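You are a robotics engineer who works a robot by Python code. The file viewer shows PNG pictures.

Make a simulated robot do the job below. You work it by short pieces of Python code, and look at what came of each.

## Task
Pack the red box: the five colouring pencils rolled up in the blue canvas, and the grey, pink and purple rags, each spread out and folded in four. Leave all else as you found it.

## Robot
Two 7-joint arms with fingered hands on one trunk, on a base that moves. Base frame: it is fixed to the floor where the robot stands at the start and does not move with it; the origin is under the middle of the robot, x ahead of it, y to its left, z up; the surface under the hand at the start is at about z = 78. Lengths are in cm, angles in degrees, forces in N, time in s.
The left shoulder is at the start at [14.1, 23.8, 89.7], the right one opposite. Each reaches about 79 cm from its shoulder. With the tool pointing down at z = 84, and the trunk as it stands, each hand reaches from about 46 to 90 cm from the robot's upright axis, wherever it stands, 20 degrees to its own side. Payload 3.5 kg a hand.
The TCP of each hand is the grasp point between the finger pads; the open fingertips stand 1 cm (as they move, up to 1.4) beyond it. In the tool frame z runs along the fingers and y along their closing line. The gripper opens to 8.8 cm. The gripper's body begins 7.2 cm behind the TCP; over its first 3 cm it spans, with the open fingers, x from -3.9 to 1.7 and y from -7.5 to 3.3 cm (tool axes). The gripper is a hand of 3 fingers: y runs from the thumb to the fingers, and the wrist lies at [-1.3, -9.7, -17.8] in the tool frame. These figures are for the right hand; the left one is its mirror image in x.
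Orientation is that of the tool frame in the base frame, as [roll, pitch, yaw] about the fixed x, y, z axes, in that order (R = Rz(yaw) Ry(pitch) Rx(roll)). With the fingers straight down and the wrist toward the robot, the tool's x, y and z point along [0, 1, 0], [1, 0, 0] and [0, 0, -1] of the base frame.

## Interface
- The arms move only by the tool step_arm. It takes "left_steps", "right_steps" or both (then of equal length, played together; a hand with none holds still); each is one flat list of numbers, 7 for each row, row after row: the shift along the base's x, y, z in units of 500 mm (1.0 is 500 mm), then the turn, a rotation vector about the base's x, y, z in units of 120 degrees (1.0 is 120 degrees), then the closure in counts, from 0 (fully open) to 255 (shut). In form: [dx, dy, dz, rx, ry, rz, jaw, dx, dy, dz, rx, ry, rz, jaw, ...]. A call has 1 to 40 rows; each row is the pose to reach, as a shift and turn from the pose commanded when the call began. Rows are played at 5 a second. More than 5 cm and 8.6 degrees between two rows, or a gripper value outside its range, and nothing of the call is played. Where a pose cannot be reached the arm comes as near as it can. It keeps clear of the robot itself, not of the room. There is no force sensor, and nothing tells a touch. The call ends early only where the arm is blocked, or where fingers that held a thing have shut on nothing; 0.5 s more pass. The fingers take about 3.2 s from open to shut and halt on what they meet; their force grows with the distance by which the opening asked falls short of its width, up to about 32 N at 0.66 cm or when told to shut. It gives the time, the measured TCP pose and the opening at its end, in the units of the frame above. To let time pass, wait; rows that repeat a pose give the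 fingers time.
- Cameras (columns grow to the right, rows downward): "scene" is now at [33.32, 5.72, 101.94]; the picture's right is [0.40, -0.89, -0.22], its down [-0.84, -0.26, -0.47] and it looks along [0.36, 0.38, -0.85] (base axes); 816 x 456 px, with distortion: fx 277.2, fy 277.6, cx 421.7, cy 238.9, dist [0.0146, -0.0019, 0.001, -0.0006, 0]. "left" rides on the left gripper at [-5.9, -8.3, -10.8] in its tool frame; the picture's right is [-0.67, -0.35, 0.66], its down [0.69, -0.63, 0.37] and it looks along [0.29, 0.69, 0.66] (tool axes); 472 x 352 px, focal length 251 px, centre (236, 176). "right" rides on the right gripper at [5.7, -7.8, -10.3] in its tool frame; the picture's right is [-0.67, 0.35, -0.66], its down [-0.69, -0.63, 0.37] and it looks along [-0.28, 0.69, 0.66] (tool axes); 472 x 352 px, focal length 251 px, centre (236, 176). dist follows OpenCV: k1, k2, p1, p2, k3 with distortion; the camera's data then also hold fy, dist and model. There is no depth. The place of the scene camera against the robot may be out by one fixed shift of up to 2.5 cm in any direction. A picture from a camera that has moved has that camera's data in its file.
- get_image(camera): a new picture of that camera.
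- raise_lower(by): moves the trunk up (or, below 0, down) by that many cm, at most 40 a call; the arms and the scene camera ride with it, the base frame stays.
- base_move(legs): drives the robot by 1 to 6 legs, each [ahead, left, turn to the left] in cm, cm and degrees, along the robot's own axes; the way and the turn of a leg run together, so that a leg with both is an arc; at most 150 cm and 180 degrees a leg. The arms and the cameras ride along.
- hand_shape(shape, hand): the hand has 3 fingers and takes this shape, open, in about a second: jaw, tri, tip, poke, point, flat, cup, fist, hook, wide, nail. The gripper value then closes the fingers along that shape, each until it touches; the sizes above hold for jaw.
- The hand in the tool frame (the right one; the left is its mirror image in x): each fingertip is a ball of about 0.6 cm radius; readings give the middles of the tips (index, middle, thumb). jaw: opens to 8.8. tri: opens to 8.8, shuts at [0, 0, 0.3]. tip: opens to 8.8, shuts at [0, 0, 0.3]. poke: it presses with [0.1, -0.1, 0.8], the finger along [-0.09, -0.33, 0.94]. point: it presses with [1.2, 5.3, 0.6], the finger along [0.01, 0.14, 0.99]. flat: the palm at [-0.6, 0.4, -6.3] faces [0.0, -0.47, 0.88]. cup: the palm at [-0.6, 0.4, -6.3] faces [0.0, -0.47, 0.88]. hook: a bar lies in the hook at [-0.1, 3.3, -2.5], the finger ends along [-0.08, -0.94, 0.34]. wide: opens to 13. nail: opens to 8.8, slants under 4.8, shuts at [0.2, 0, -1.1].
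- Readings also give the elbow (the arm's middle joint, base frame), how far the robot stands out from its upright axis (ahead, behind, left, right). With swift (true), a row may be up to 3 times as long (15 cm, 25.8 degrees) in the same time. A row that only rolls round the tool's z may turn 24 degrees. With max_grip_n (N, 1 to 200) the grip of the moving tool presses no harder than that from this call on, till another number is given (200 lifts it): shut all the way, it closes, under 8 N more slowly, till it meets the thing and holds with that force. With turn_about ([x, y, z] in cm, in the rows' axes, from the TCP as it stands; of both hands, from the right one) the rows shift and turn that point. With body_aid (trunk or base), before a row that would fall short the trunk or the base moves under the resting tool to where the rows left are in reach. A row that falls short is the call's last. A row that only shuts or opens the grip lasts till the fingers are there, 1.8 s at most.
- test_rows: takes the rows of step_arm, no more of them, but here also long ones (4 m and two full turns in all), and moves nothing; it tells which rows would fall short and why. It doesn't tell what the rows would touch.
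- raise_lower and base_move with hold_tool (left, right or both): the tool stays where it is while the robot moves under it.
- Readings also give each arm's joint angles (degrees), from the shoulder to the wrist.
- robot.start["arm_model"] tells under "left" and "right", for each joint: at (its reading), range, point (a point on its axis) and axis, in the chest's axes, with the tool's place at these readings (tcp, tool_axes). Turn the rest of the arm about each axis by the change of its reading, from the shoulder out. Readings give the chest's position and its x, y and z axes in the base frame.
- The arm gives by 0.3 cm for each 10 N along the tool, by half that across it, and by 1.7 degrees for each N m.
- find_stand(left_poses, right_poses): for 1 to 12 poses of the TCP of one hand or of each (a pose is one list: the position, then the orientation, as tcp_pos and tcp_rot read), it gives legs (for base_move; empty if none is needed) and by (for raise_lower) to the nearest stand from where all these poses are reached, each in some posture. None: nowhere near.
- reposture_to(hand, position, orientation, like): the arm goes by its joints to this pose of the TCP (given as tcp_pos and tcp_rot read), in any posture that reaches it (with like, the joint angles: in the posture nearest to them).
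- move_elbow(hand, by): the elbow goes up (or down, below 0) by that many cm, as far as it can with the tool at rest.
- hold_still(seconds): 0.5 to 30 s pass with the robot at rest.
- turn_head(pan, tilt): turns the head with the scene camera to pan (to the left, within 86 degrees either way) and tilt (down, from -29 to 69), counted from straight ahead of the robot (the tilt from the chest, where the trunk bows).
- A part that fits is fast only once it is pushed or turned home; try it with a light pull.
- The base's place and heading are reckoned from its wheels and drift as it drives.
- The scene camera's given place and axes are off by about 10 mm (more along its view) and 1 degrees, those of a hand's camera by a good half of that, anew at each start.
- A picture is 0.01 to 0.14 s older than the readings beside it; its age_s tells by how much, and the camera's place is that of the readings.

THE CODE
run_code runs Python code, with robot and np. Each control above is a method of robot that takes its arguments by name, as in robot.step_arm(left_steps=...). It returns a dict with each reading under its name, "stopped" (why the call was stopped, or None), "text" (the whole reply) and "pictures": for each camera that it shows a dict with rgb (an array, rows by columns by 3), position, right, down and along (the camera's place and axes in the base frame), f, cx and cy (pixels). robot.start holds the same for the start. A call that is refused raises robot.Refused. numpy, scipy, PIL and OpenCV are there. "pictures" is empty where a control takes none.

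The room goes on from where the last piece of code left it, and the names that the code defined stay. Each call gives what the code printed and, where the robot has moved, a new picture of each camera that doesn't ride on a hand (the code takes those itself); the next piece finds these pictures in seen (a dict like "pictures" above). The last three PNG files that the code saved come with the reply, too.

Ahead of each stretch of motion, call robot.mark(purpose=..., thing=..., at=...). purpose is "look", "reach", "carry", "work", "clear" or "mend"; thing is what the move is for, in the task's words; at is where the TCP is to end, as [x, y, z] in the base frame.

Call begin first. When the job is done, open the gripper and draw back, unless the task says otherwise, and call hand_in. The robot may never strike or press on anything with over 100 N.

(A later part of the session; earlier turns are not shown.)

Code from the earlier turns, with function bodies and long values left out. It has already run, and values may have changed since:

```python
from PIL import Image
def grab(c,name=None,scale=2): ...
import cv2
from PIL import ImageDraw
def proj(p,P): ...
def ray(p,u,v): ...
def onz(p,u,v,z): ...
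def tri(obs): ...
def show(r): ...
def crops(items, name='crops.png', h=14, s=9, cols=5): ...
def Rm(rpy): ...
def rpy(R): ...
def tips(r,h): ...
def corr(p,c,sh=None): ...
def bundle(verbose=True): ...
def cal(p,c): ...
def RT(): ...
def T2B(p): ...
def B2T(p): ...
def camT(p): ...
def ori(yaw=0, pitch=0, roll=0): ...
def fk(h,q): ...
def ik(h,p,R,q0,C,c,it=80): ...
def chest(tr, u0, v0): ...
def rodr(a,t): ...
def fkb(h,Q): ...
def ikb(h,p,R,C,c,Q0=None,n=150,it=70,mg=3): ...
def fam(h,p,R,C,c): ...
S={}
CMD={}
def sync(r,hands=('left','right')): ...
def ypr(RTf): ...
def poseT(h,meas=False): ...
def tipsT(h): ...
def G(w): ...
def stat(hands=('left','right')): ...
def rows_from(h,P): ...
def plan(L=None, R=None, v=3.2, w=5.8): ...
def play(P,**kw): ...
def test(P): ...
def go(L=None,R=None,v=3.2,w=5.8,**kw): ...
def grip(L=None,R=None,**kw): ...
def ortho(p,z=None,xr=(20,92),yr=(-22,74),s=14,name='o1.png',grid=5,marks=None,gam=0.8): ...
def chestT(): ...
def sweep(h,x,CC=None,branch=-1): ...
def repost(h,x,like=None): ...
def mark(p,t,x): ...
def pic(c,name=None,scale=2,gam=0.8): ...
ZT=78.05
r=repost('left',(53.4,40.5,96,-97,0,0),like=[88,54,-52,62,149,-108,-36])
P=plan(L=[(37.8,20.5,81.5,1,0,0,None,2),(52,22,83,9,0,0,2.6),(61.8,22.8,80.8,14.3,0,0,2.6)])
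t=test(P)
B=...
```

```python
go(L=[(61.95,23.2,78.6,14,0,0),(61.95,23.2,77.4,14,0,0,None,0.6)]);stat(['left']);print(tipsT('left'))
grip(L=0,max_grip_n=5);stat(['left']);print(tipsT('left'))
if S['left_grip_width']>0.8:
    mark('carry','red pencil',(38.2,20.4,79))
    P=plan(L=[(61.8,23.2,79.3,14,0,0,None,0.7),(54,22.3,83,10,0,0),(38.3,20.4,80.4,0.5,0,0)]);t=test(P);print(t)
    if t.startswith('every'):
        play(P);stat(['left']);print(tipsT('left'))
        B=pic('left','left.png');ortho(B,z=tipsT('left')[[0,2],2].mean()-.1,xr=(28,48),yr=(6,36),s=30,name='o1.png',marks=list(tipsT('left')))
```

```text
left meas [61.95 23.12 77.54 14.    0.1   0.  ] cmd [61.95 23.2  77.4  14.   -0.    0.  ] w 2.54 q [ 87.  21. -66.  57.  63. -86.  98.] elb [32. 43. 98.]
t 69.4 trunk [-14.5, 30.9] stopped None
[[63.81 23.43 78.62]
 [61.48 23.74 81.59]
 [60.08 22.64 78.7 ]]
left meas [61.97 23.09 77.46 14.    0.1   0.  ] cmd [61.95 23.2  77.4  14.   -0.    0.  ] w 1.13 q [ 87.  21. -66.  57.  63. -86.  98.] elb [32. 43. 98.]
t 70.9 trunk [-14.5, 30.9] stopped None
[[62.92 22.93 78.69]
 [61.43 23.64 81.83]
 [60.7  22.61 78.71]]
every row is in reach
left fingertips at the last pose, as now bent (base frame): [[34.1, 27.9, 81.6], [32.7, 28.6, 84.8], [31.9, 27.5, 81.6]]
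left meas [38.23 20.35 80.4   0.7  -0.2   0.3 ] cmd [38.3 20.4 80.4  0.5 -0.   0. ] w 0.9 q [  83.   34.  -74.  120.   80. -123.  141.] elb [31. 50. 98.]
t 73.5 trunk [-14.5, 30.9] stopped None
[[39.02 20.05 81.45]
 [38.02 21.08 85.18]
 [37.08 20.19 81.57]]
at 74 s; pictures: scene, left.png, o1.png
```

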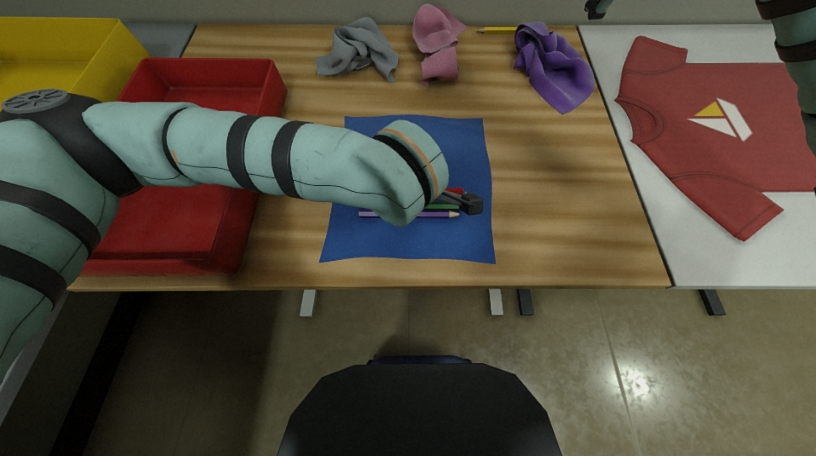

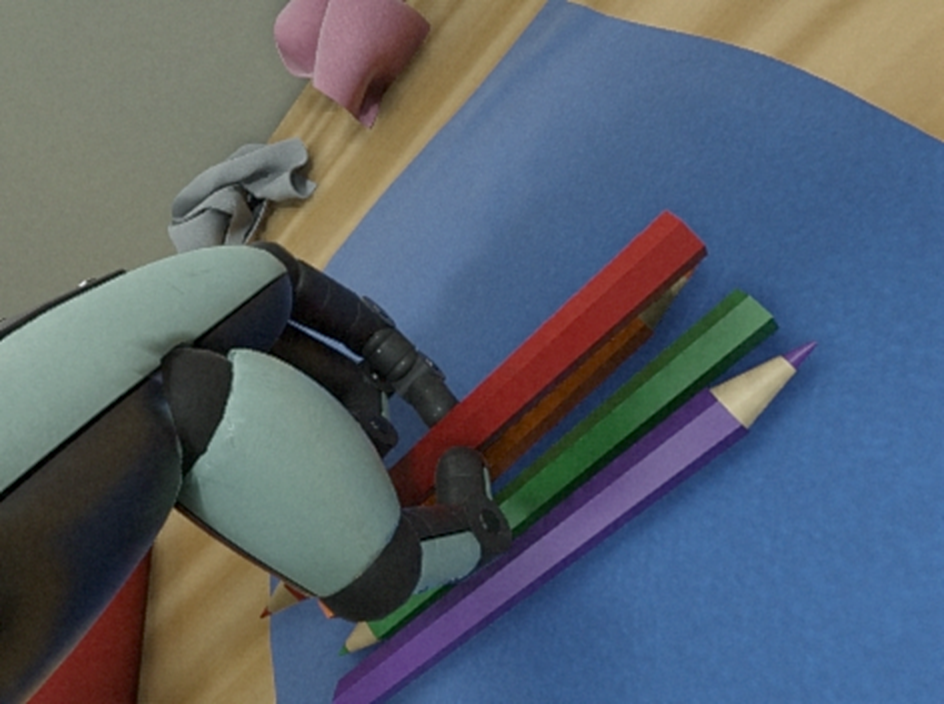

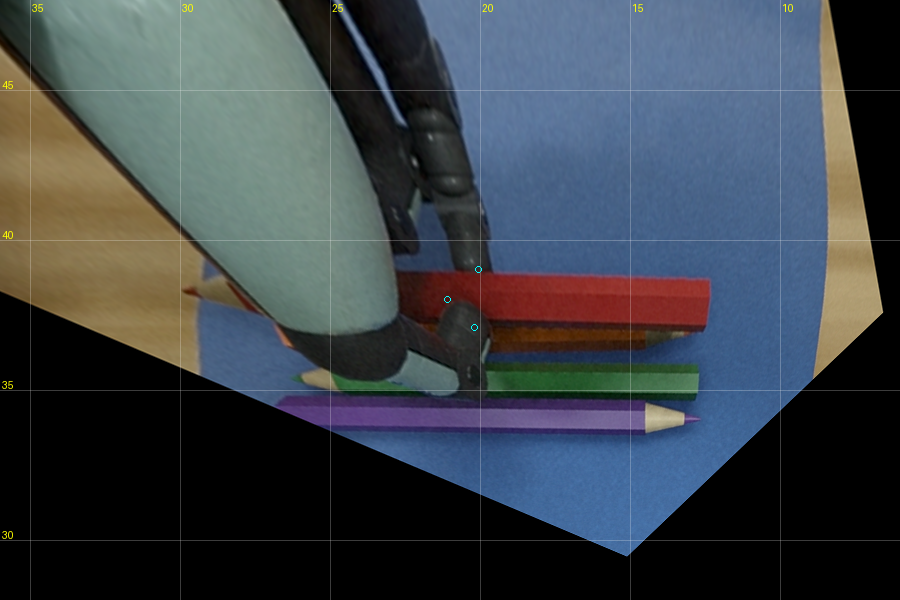

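```python
go(L=[(38.15,20.4,79.0,2.4,0,0,None,1.0)])
grip(L=2.2)
mark('reach','yellow pencil',(84.5,0,78))
P=plan(L=[(38.5,20.6,82,2,0,0,None,2),(45,43,103,-15,0,0,2.6)],R=[(57,-1.5,98.5,0,13,0),(71,2,103,0,22,0,2.2)]);t=test(P);print(t)
if t.startswith('every'):
    play(P);stat()
    A=pic('scene');ortho(A,z=ZT+.7,xr=(22,70),yr=(-5,48),s=20,name='o2.png')
    B=pic('right','right.png');ortho(B,z=78.7,xr=(62,92),yr=(-20,20),s=25,name='o1.png')
```

```text
every row is in reach
left fingertips at the last pose, as now bent (base frame): [[36.5, 51.2, 104.1], [34.7, 52.2, 107.1], [33.3, 51.4, 104.1]]
right fingertips at the last pose, as now bent (base frame): [[70.1, 17.4, 104.5], [67.5, 15.8, 106.5], [67.1, 16.6, 103.3]]
left meas [ 45.01  42.98 103.06 -14.7   -0.2   -0.2 ] cmd [ 45.  43. 103. -15.  -0.   0.] w 2.61 q [  79.   78.  -32.  116.  113. -104.   74.] elb [ 20.  68. 109.]
right meas [ 71.08   2.07 102.87   0.32  22.    -0.32] cmd [ 71.   2. 103.   0.  22.  -0.] w 2.15 q [ 89.  38. -31.  64.  54. -80.  55.] elb [ 32. -12. 104.]
t 79.3 trunk [-14.5, 30.9] stopped None
at 79 s; pictures: scene, o2.png, right.png, o1.png
```

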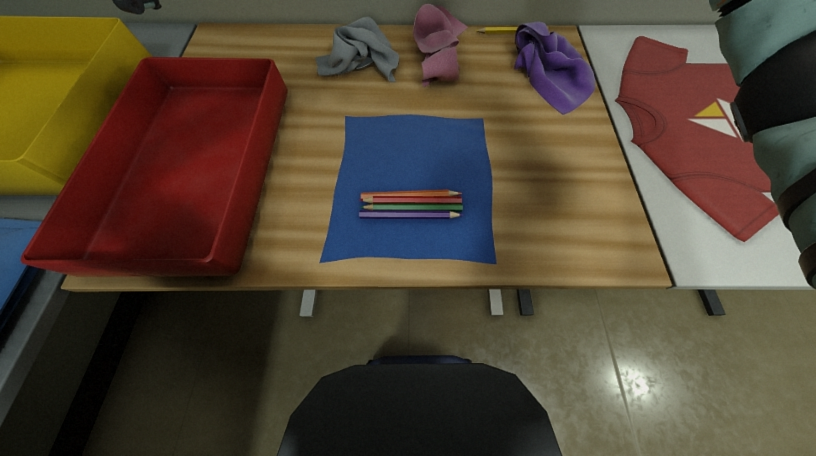

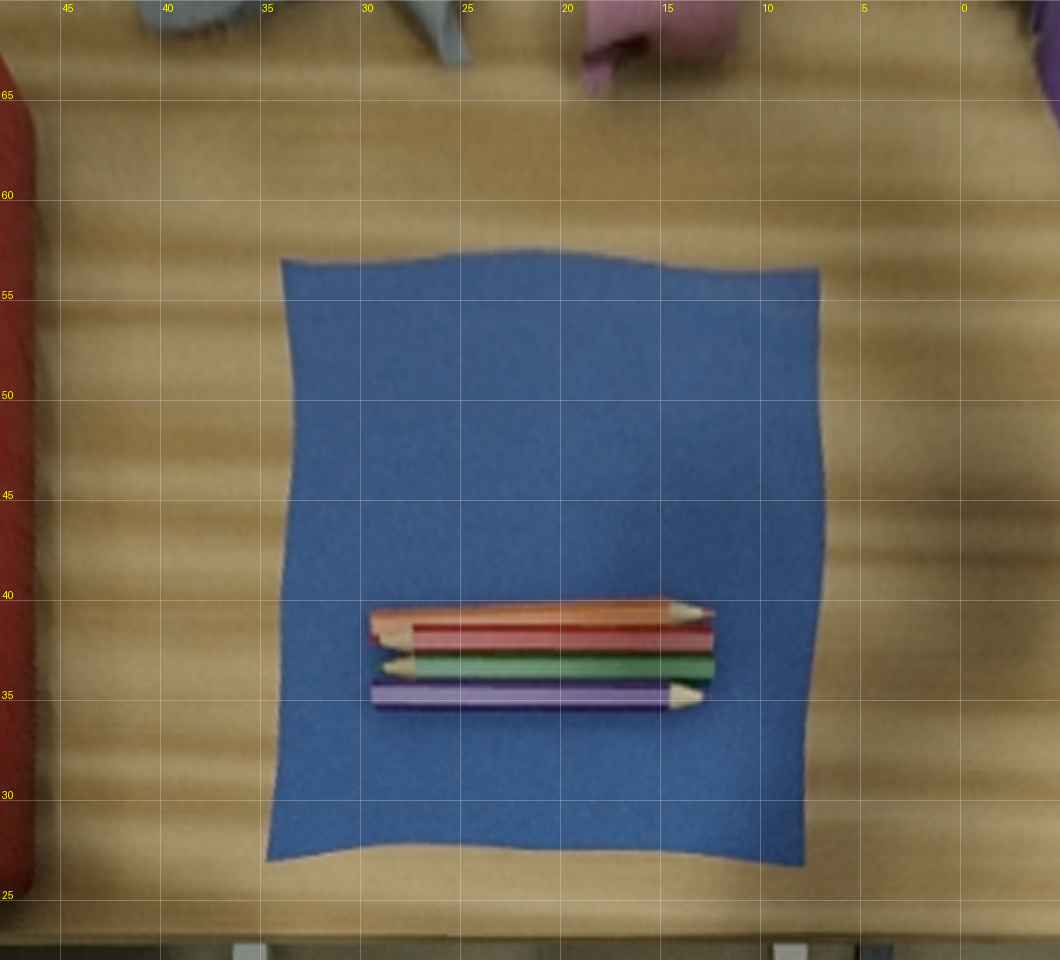

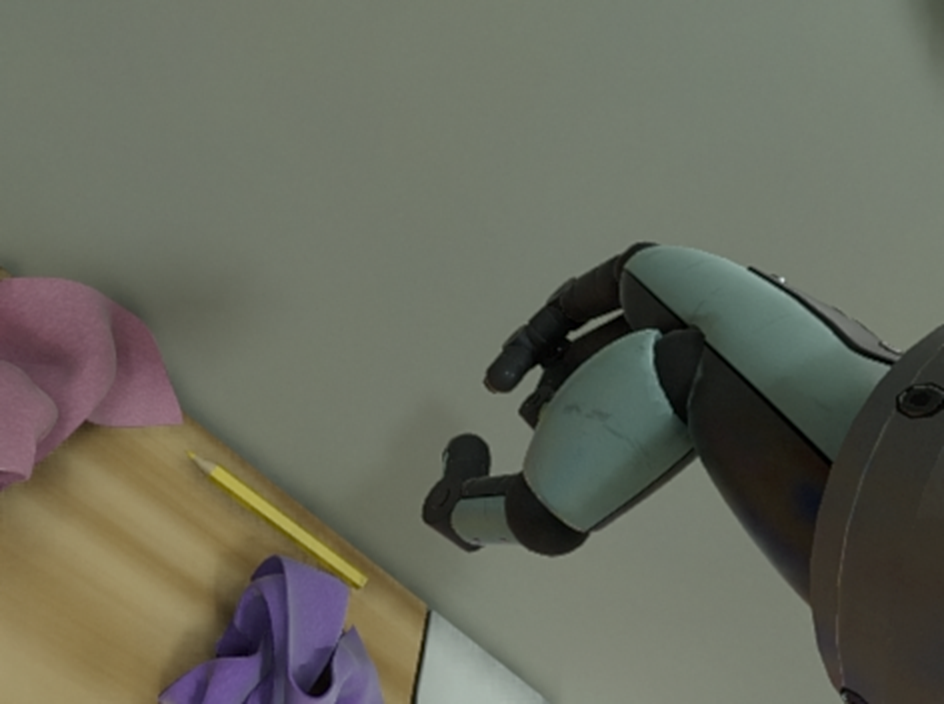

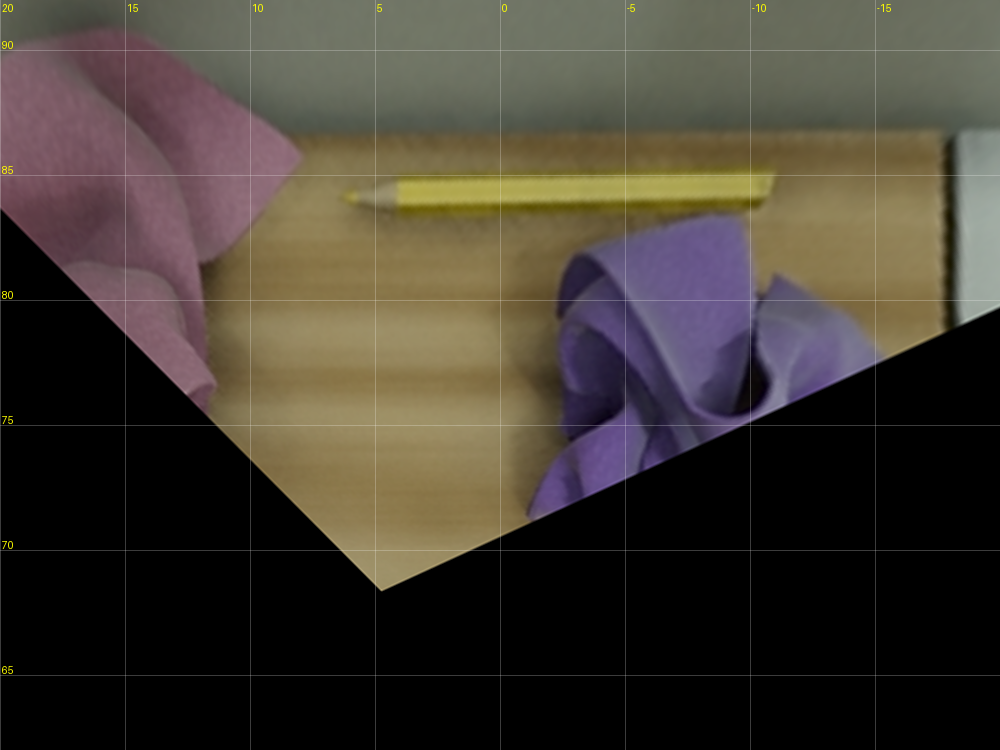

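```python
def side(q,h,x=0.6,name='side.png',s=50):
    st=q['S'];p0=B2T(st[h+'_tcp_pos']);R=RT().T@Rm(st[h+'_tcp_rot'])
    ys=np.arange(-8,8,1/s);zs=np.arange(-11,2,1/s)
    P=np.stack(np.broadcast_arrays(x,ys[None,:],zs[:,None]),-1)@R.T+p0
    uv=proj(q,P).astype(np.float32)-.5
    im=cv2.remap((255*(q['rgb']/255.)**0.6).astype(np.uint8),uv[...,0],uv[...,1],cv2.INTER_CUBIC)
    I=Image.fromarray(im);D=ImageDraw.Draw(I,'RGBA')
    for y in range(-8,8): D.line([((y+8)*s,0),((y+8)*s,I.height)],fill=(255,255,255,70));D.text(((y+8)*s+2,2),str(y),fill=(255,255,0,255))
    for z in range(-11,2): D.line([(0,(z+11)*s),(I.width,(z+11)*s)],fill=(255,255,255,70));D.text((2,(z+11)*s+2),str(z),fill=(255,255,0,255))
    for t in st[h+'_fingertips']: c=(t[1]+8)*s;r_=(t[2]+11)*s;D.ellipse([c-.6*s,r_-.6*s,c+.6*s,r_+.6*s],outline=(0,255,255,255))
    I.save(name)
side(B,'right');print(S['right_fingertips'])
for pt in(15,20,25): sweep('right',(84.6,0,77.8,0,pt,0),chest(0.5,-7.65,19.6))
```

```text
[[0.13, 1.65, -1.05], [-0.71, -0.3, -3.97], [0.08, -1.66, -1.07]]
right (84.6, 0, 77.8, 0, 15, 0)
right (84.6, 0, 77.8, 0, 20, 0)
   [41. -2. 86.] [110.  20.  16.  26.  12. -57.  18.]
   [41.  2. 91.] [126.  12. 112.  27. -70. -41.  -9.]
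right (84.6, 0, 77.8, 0, 25, 0)
   [41. -2. 82.] [103.  18.  17.  38.  12. -57.  18.]
   [41. -9. 86.] [108.  38. -48.  38.  53. -49.  44.]
   [40.  4. 91.] [128.   7. 116.  39. -60. -35. -27.]
   [41. -7. 95.] [ 132.   38. -129.   38.  102.  -22.   55.]
at 79 s; pictures: side.png
```

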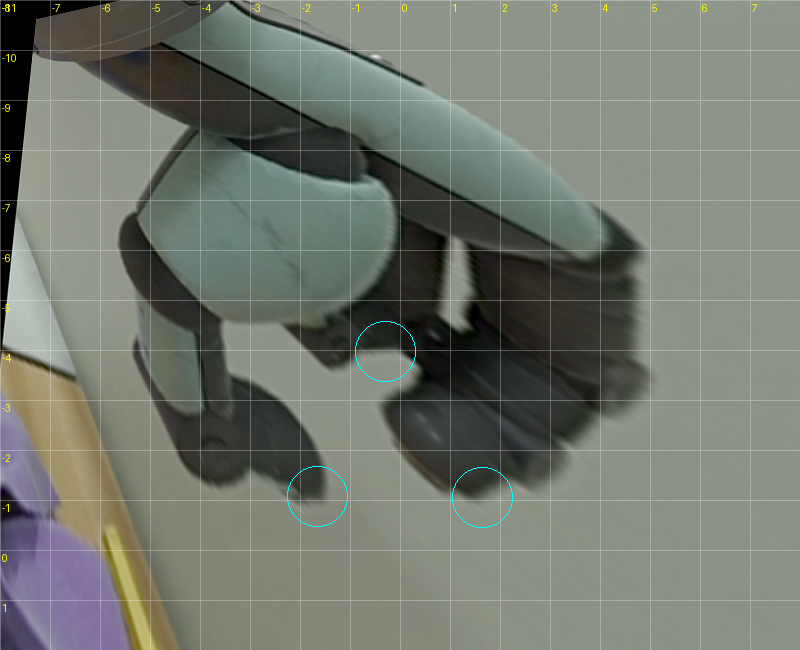

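```python
r=robot.base_move(legs=[[7,0,0]]);sync(r)
r=robot.raise_lower(by=-7);sync(r);stat();print(B2T(r['robot x, y, heading'][:2]+[0]))
for pt in(10,20): sweep('right',(84.3,0,77.8,0,pt,0))
P=plan(R=[(82.2,0.2,86,1.4,21,0,2.2),(83.6,0,82,1.4,21,0,2.2)]);t=test(P);print(t)
B=pic('right','right.png');ortho(B,z=78.7,xr=(62,92),yr=(-20,20),s=25,name='o1.png')
A=pic('scene');ortho(A,z=ZT+.7,xr=(22,92),yr=(-20,48),s=15,name='o2.png')
```

```text
left meas [ 51.76  42.94  96.23 -14.7   -0.1   -0.2 ] cmd [ 51.76  42.94  96.23 -14.7   -0.1   -0.2 ] w 2.61 q [ 95.  90. -40. 122. 118. -98.  75.] elb [ 27.  69. 104.]
right meas [77.8   2.01 96.22  0.28 22.   -0.22] cmd [77.8   2.01 96.22  0.28 22.   -0.22] w 2.15 q [ 89.  31.  -9.  77.  47. -99.  53.] elb [43. -9. 90.]
t 82.3 trunk [-7.5, 37.9] stopped None
[-0.84 19.41  0.  ]
right (84.3, 0, 77.8, 0, 10, 0)
   [43. -3. 90.] [ 93.  16.  16.  32.  16. -65.  21.]
   [43.  3. 95.] [108.   4.  94.  32. -49. -51.  -7.]
   [44.  2. 99.] [118.  10. 138.  32. -93. -37. -13.]
right (84.3, 0, 77.8, 0, 20, 0)
   [41. -2. 85.] [ 83.  12.  18.  49.  12. -61.  18.]
   [ 42. -10.  89.] [ 86.  34. -36.  49.  43. -55.  47.]
   [42.  7. 95.] [112.  -4. 109.  50. -41. -39. -35.]
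   [ 43. -11.  99.] [ 111.   43. -106.   50.   69.  -31.   73.]
   [ 44.  -6. 104.] [ 123.   34. -144.   49.   82.  -14.   85.]
every row is in reach
right fingertips at the last pose, as now bent (base frame): [[83.0, 18.0, 83.4], [80.4, 16.5, 85.3], [79.9, 17.2, 82.1]]
at 82 s; pictures: scene, right.png, o1.png, o2.png
```

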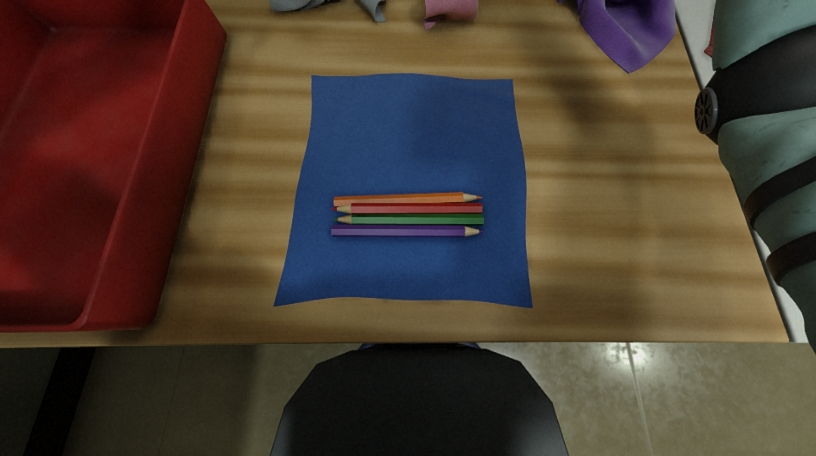

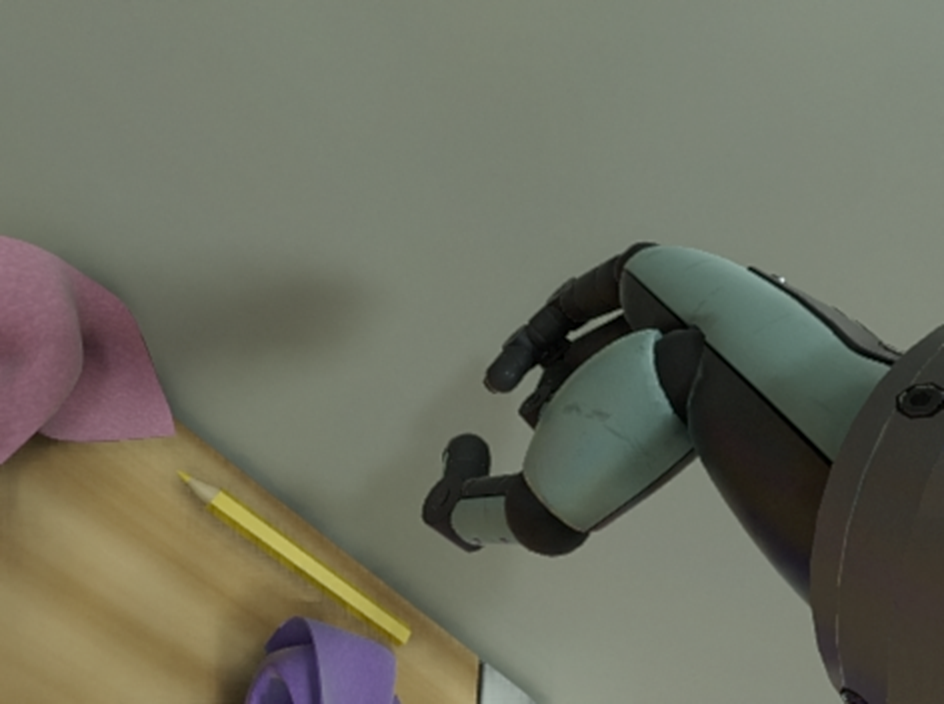

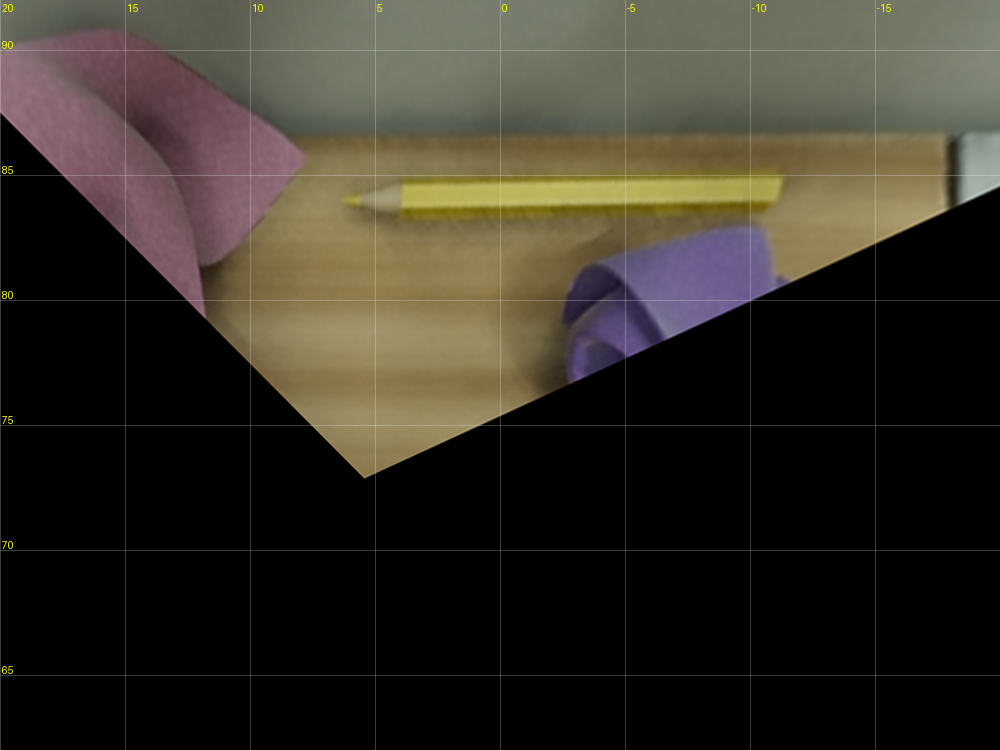

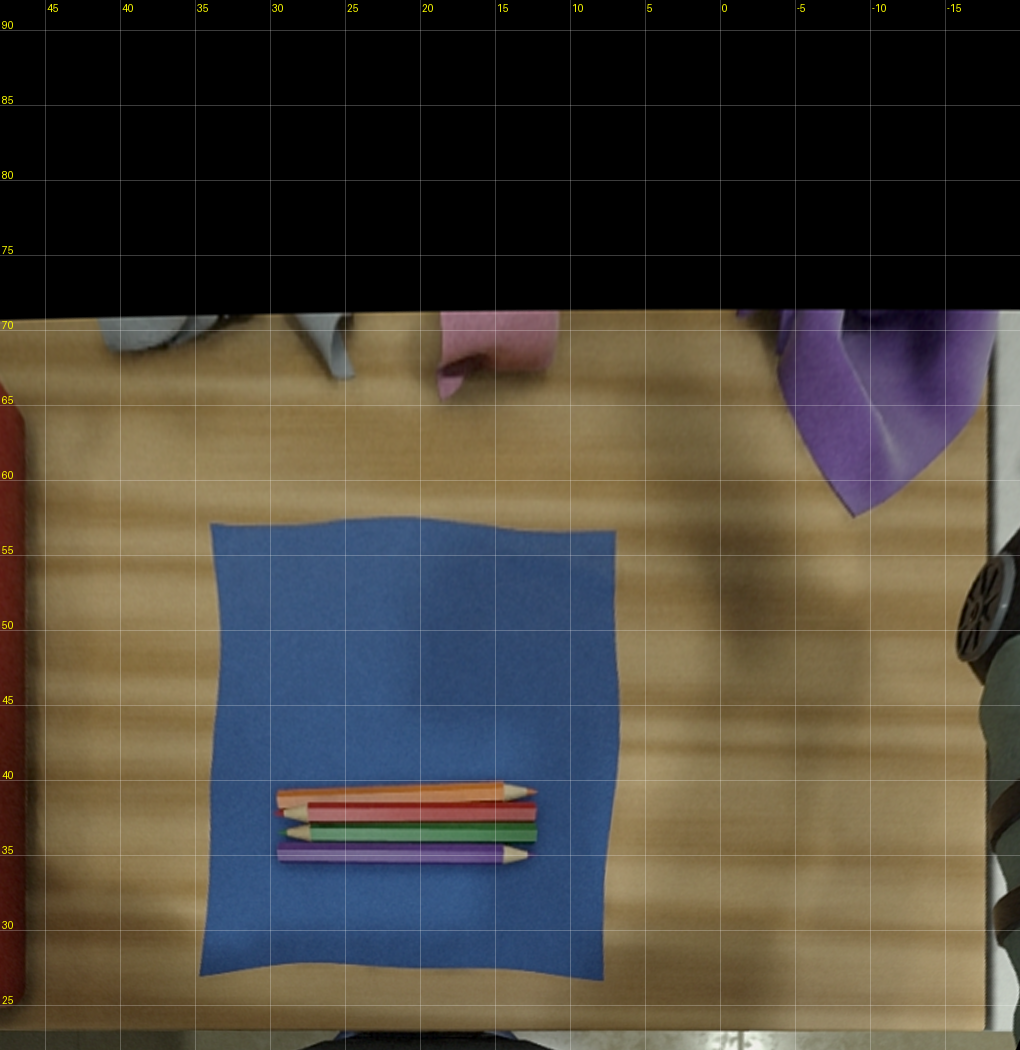

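```python
r=robot.move_elbow(hand='right',by=8);sync(r,['right']);stat(['right'])
P=plan(R=[(82.4,0.2,86,1.5,21,0,2.2),(83.9,-0.3,81,1.5,20,0,2.2,2)]);play(P);stat(['right']);print(tipsT('right'))
B=pic('right','right.png');ortho(B,z=78.7,xr=(72,92),yr=(-14,12),s=35,name='o1.png',marks=list(tipsT('right')))
```

```text
right meas [77.9   1.94 95.93  0.32 22.   -0.32] cmd [77.9   1.94 95.93  0.32 22.   -0.32] w 2.15 q [ 99.  51. -45.  78.  65. -83.  68.] elb [ 41. -16.  98.]
t 83.6 trunk [-7.5, 37.9] stopped None
right meas [84.02 -0.26 80.95  1.49 20.3   0.32] cmd [83.9 -0.3 81.   1.5 20.   0. ] w 2.15 q [ 91.  42. -49.  56.  54. -54.  53.] elb [ 42. -13.  92.]
t 85.5 trunk [-7.5, 37.9] stopped None
[[85.2  -0.1  82.51]
 [82.38 -1.03 84.57]
 [82.09 -0.23 81.38]]
at 86 s; pictures: scene, right.png, o1.png
```

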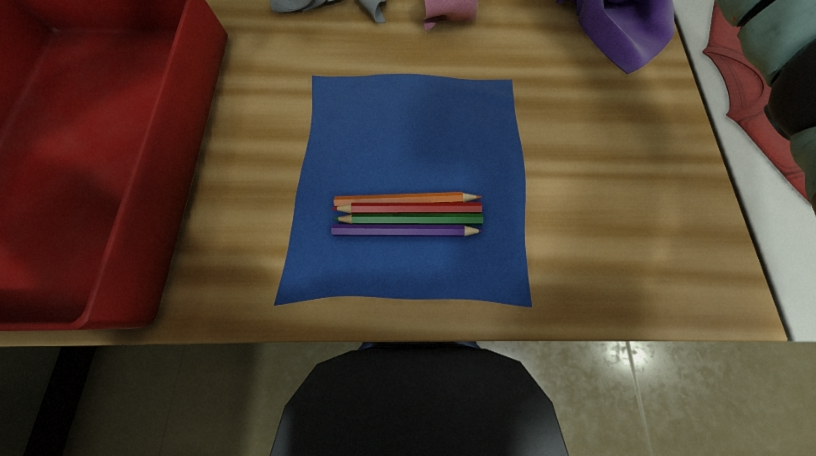

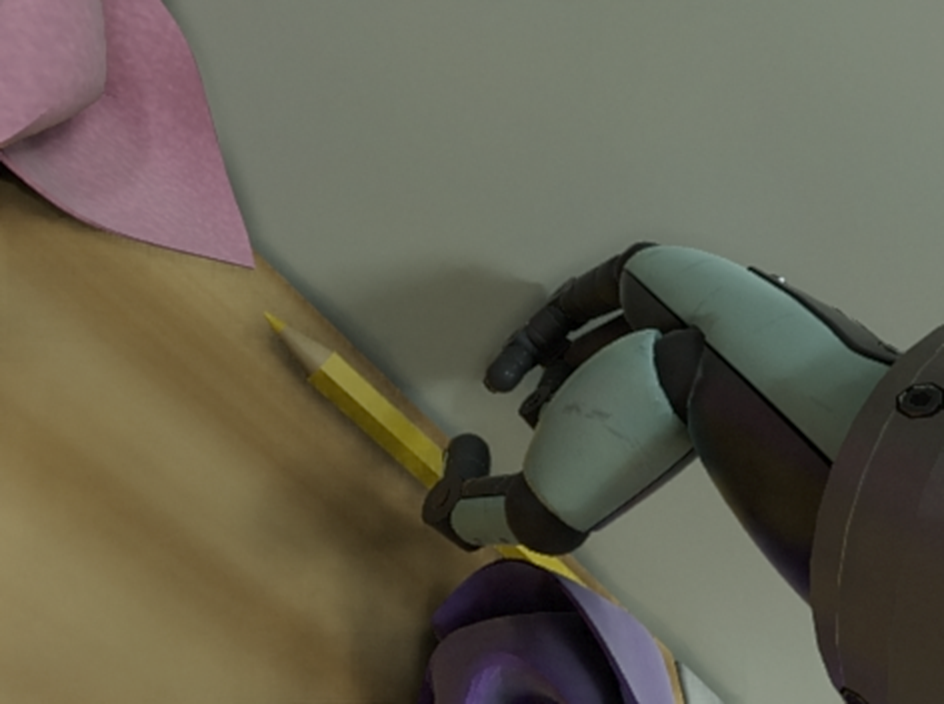

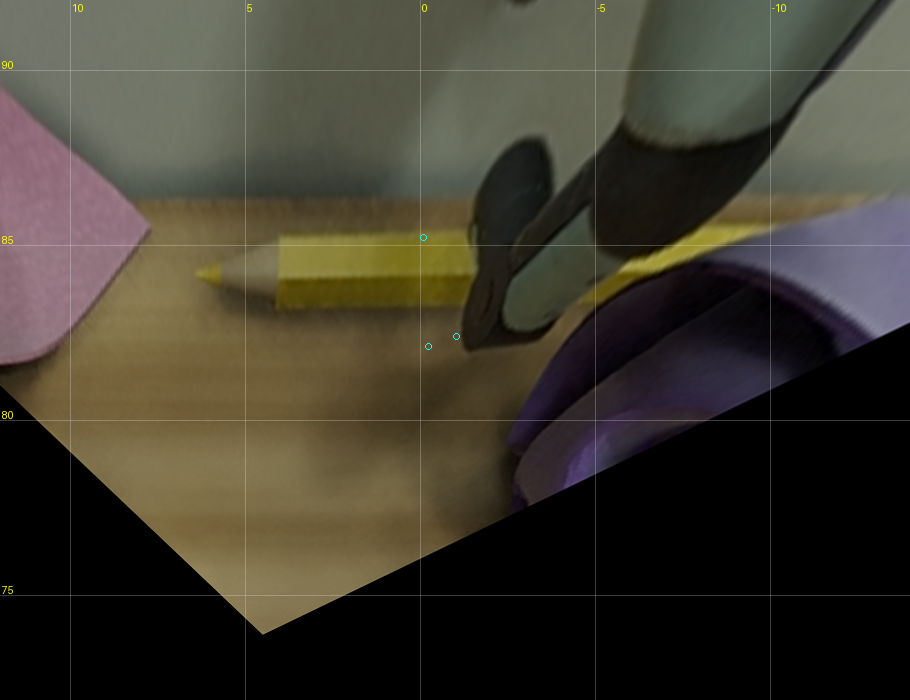

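```python
go(R=[(84.4,-0.6,79.6,1.5,20,0,None,1.2),(84.4,-0.6,78.25,1.5,20,0,None,0.7)]);stat(['right']);print(tipsT('right'))
go(R=[(83.6,-0.6,77.8,1.5,10,0,1.7,0.4)],w=3);stat(['right']);print(tipsT('right'))
grip(R=0,max_grip_n=6);stat(['right']);print(tipsT('right'))
B=pic('right','right.png')
```

```text
right meas [84.44 -0.5  78.34  1.53 19.8   0.21] cmd [84.4  -0.6  78.25  1.5  20.    0.  ] w 2.15 q [ 90.  40. -50.  51.  52. -50.  50.] elb [ 42. -12.  91.]
t 86.6 trunk [-7.5, 37.9] stopped None
[[85.63 -0.34 79.89]
 [82.83 -1.27 81.97]
 [82.4  -0.46 78.87]]
right meas [83.68 -0.55 77.8   1.62 10.3  -0.1 ] cmd [83.6 -0.6 77.8  1.5 10.   0. ] w 1.68 q [ 94.  37. -48.  42.  64. -59.  42.] elb [ 43. -10.  93.]
t 88.4 trunk [-7.5, 37.9] stopped None
[[84.86 -0.31 78.96]
 [82.7  -1.28 81.65]
 [82.02 -0.52 78.72]]
right meas [83.68 -0.55 77.82  1.62 10.3  -0.1 ] cmd [83.6 -0.6 77.8  1.5 10.   0. ] w 0.86 q [ 94.  37. -48.  42.  64. -59.  42.] elb [ 43. -10.  93.]
t 89.5 trunk [-7.5, 37.9] stopped None
[[84.34 -0.29 79.01]
 [82.65 -1.27 82.07]
 [82.28 -0.38 78.78]]
at 89 s; pictures: scene, right.png
```

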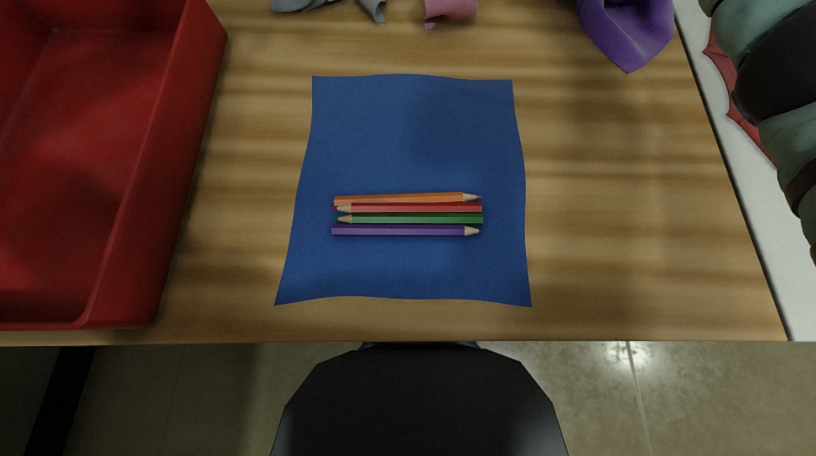

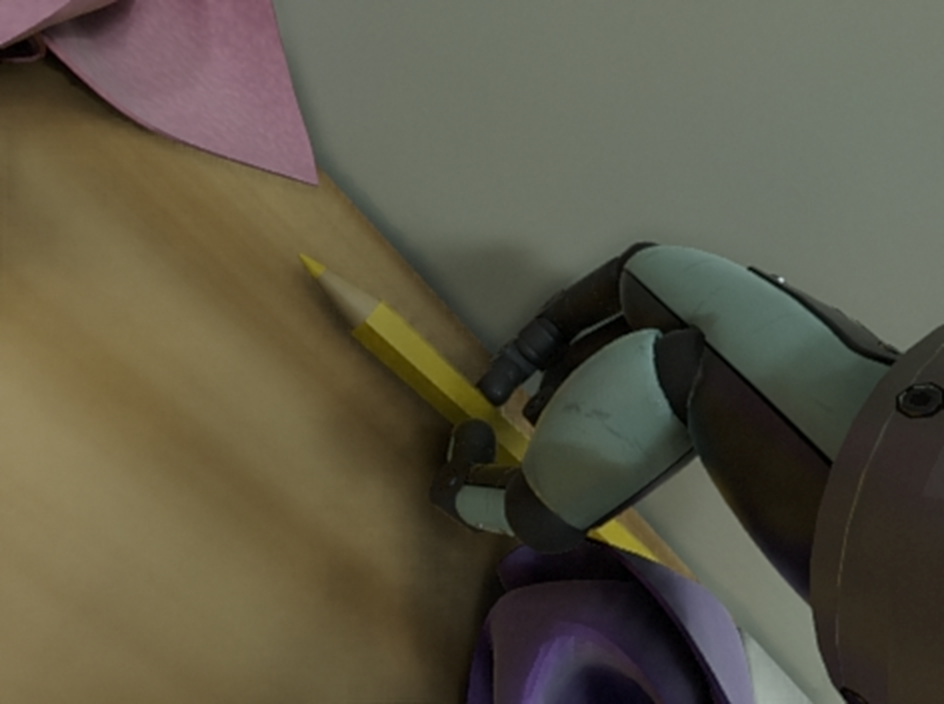

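```python
mark('carry','yellow pencil',(36.3,22.5,79.2))
ok=go(R=[(83.3,-0.6,79.6,1.5,10,0,None,0.6),(81.8,0,85,1.5,10,0,None,2),(72,5,89,1.5,8,0,None,2.6)]);stat(['right']);print(tipsT('right'))
B=pic('right','right.png')
```

```text
right meas [72.11  5.06 88.99  1.3   8.   -0.  ] cmd [72.   5.  89.   1.5  8.   0. ] w 0.74 q [ 96.  51. -47.  86.  78. -96.  78.] elb [ 41. -17.  96.]
t 92.8 trunk [-7.5, 37.9] stopped None
[[72.82  5.31 90.15]
 [71.26  4.31 93.72]
 [70.75  5.24 90.  ]]
at 93 s; pictures: scene, right.png
```

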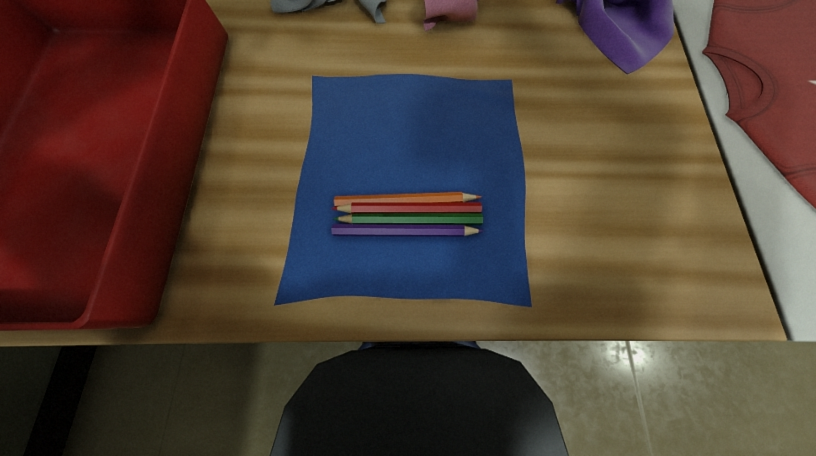

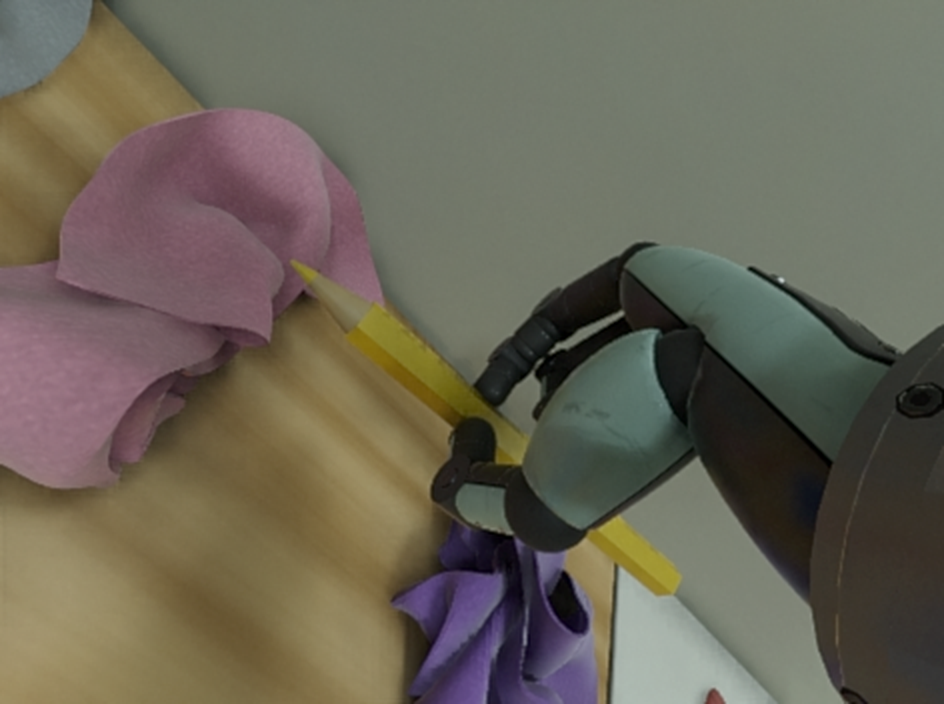

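```python
r=robot.base_move(legs=[[-11,0,0]]);sync(r)
r=robot.raise_lower(by=12,hold_tool='both');sync(r);stat();print(B2T(r['robot x, y, heading'][:2]+[0]))
A=pic('scene');ortho(A,z=ZT+.7,xr=(22,92),yr=(-20,48),s=15,name='o2.png')
if S['right_grip_width']>0.5:
    P=plan(R=[(46,16,86,1,6,0),(36.6,22.9,81,0,5,0)],v=2.8);t=test(P);print(t)
    if t.startswith('every'):
        play(P);stat(['right']);print(tipsT('right'))
        B=pic('right','right.png');ortho(B,z=tipsT('right')[[0,2],2].mean()-.2,xr=(28,48),yr=(6,36),s=30,name='o1.png',marks=list(tipsT('right')))
```

```text
left meas [ 40.74  42.79  95.87 -14.8   -0.4   -0.3 ] cmd [ 40.74  42.79  95.87 -14.8   -0.4   -0.3 ] w 2.61 q [ 68.  77. -50. 118.  89. -78.  68.] elb [ 13.  68. 112.]
right meas [60.97  4.92 88.8   1.3   7.9   0.  ] cmd [60.97  4.92 88.8   1.3   7.9   0.  ] w 0.74 q [ 78.  37. -56.  64.  60. -68.  66.] elb [ 25. -13. 105.]
t 97.0 trunk [-19.5, 25.9] stopped None
[-11.89  19.55   0.  ]
every row is in reach
right fingertips at the last pose, as now bent (base frame): [[31.6, 30.5, 82.2], [30.4, 29.2, 86.0], [29.6, 30.0, 82.2]]
right meas [36.5  23.01 81.15  0.11  5.2  -0.1 ] cmd [36.6 22.9 81.   0.   5.  -0. ] w 0.66 q [  66.   21.  -67.  104.   55. -117.  123.] elb [22. -7. 96.]
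t 99.8 trunk [-19.5, 25.9] stopped None
[[37.22 23.34 82.21]
 [35.87 22.29 85.91]
 [35.15 23.31 82.21]]
at 100 s; pictures: scene, o2.png, right.png, o1.png
```

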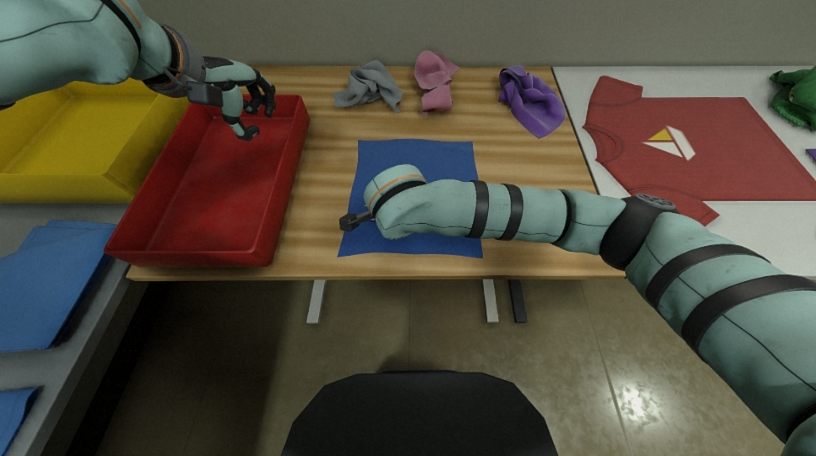

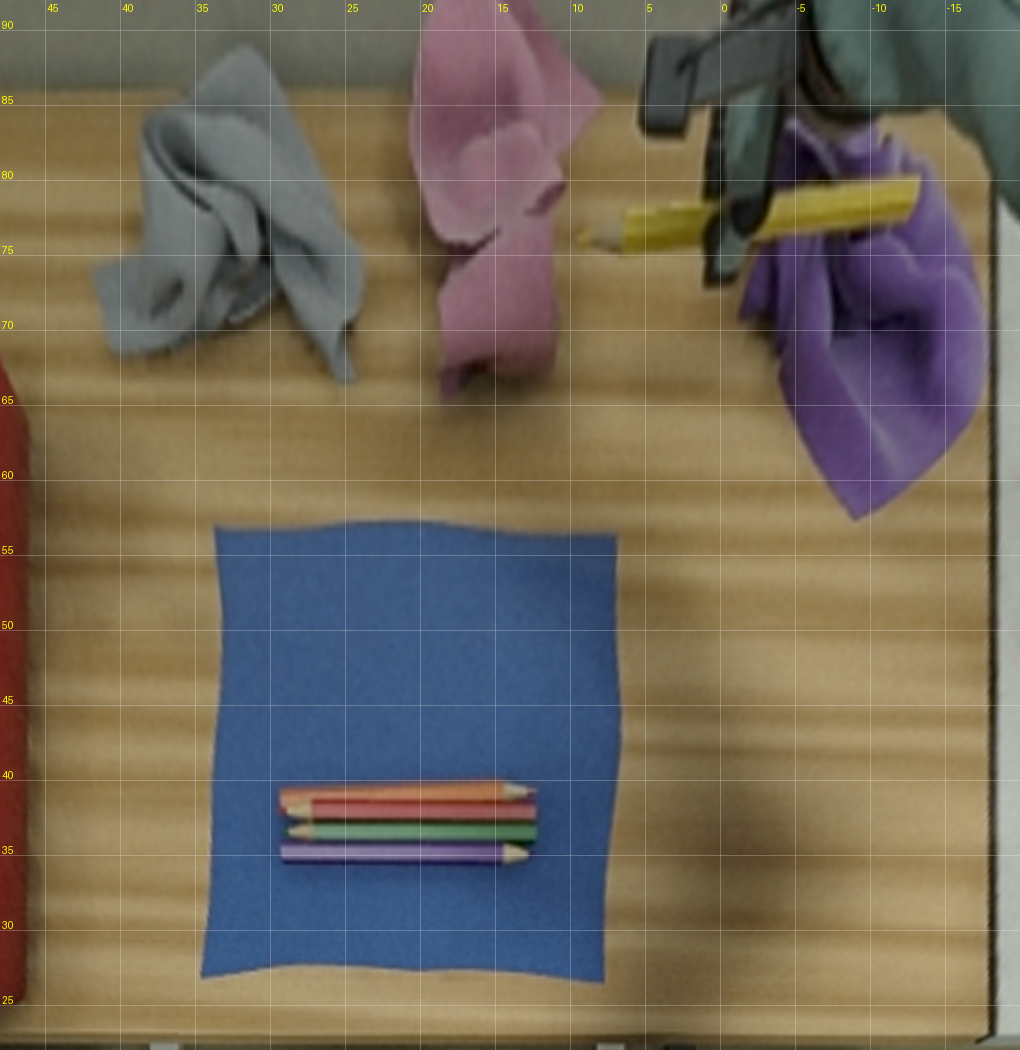

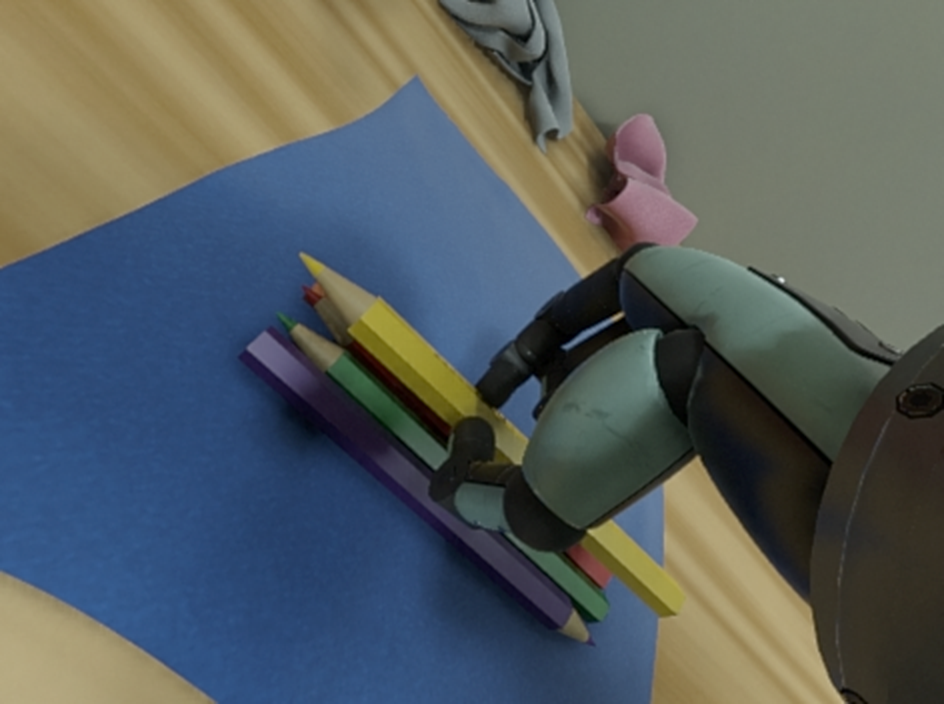

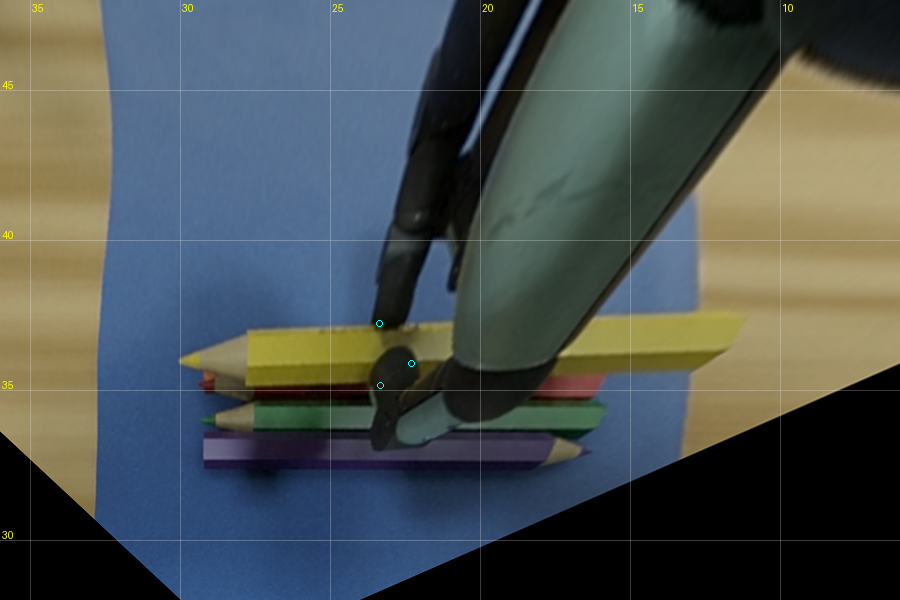

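```python
go(R=[(36.4,22.7,79.0,-0.7,4,0,None,1.0)])
grip(R=2.1)
mark('clear','yellow pencil',(31,10,86))
go(R=[(36.3,22.5,81.5,0,3,0,None,2),(31,10,86,0,0,0)]);stat(['right'])
A=pic('scene');ortho(A,z=ZT+.1,xr=(22,62),yr=(0,42),s=25,name='o2.png')
B=pic('right','right.png')
```

```text
right meas [30.95 10.02 86.17  0.3  -0.    0.3 ] cmd [31. 10. 86.  0. -0. -0.] w 2.18 q [  58.   45.  -56.  133.   74. -126.  127.] elb [ 19. -19.  98.]
t 103.9 trunk [-19.5, 25.9] stopped None
at 104 s; pictures: scene, o2.png, right.png
```

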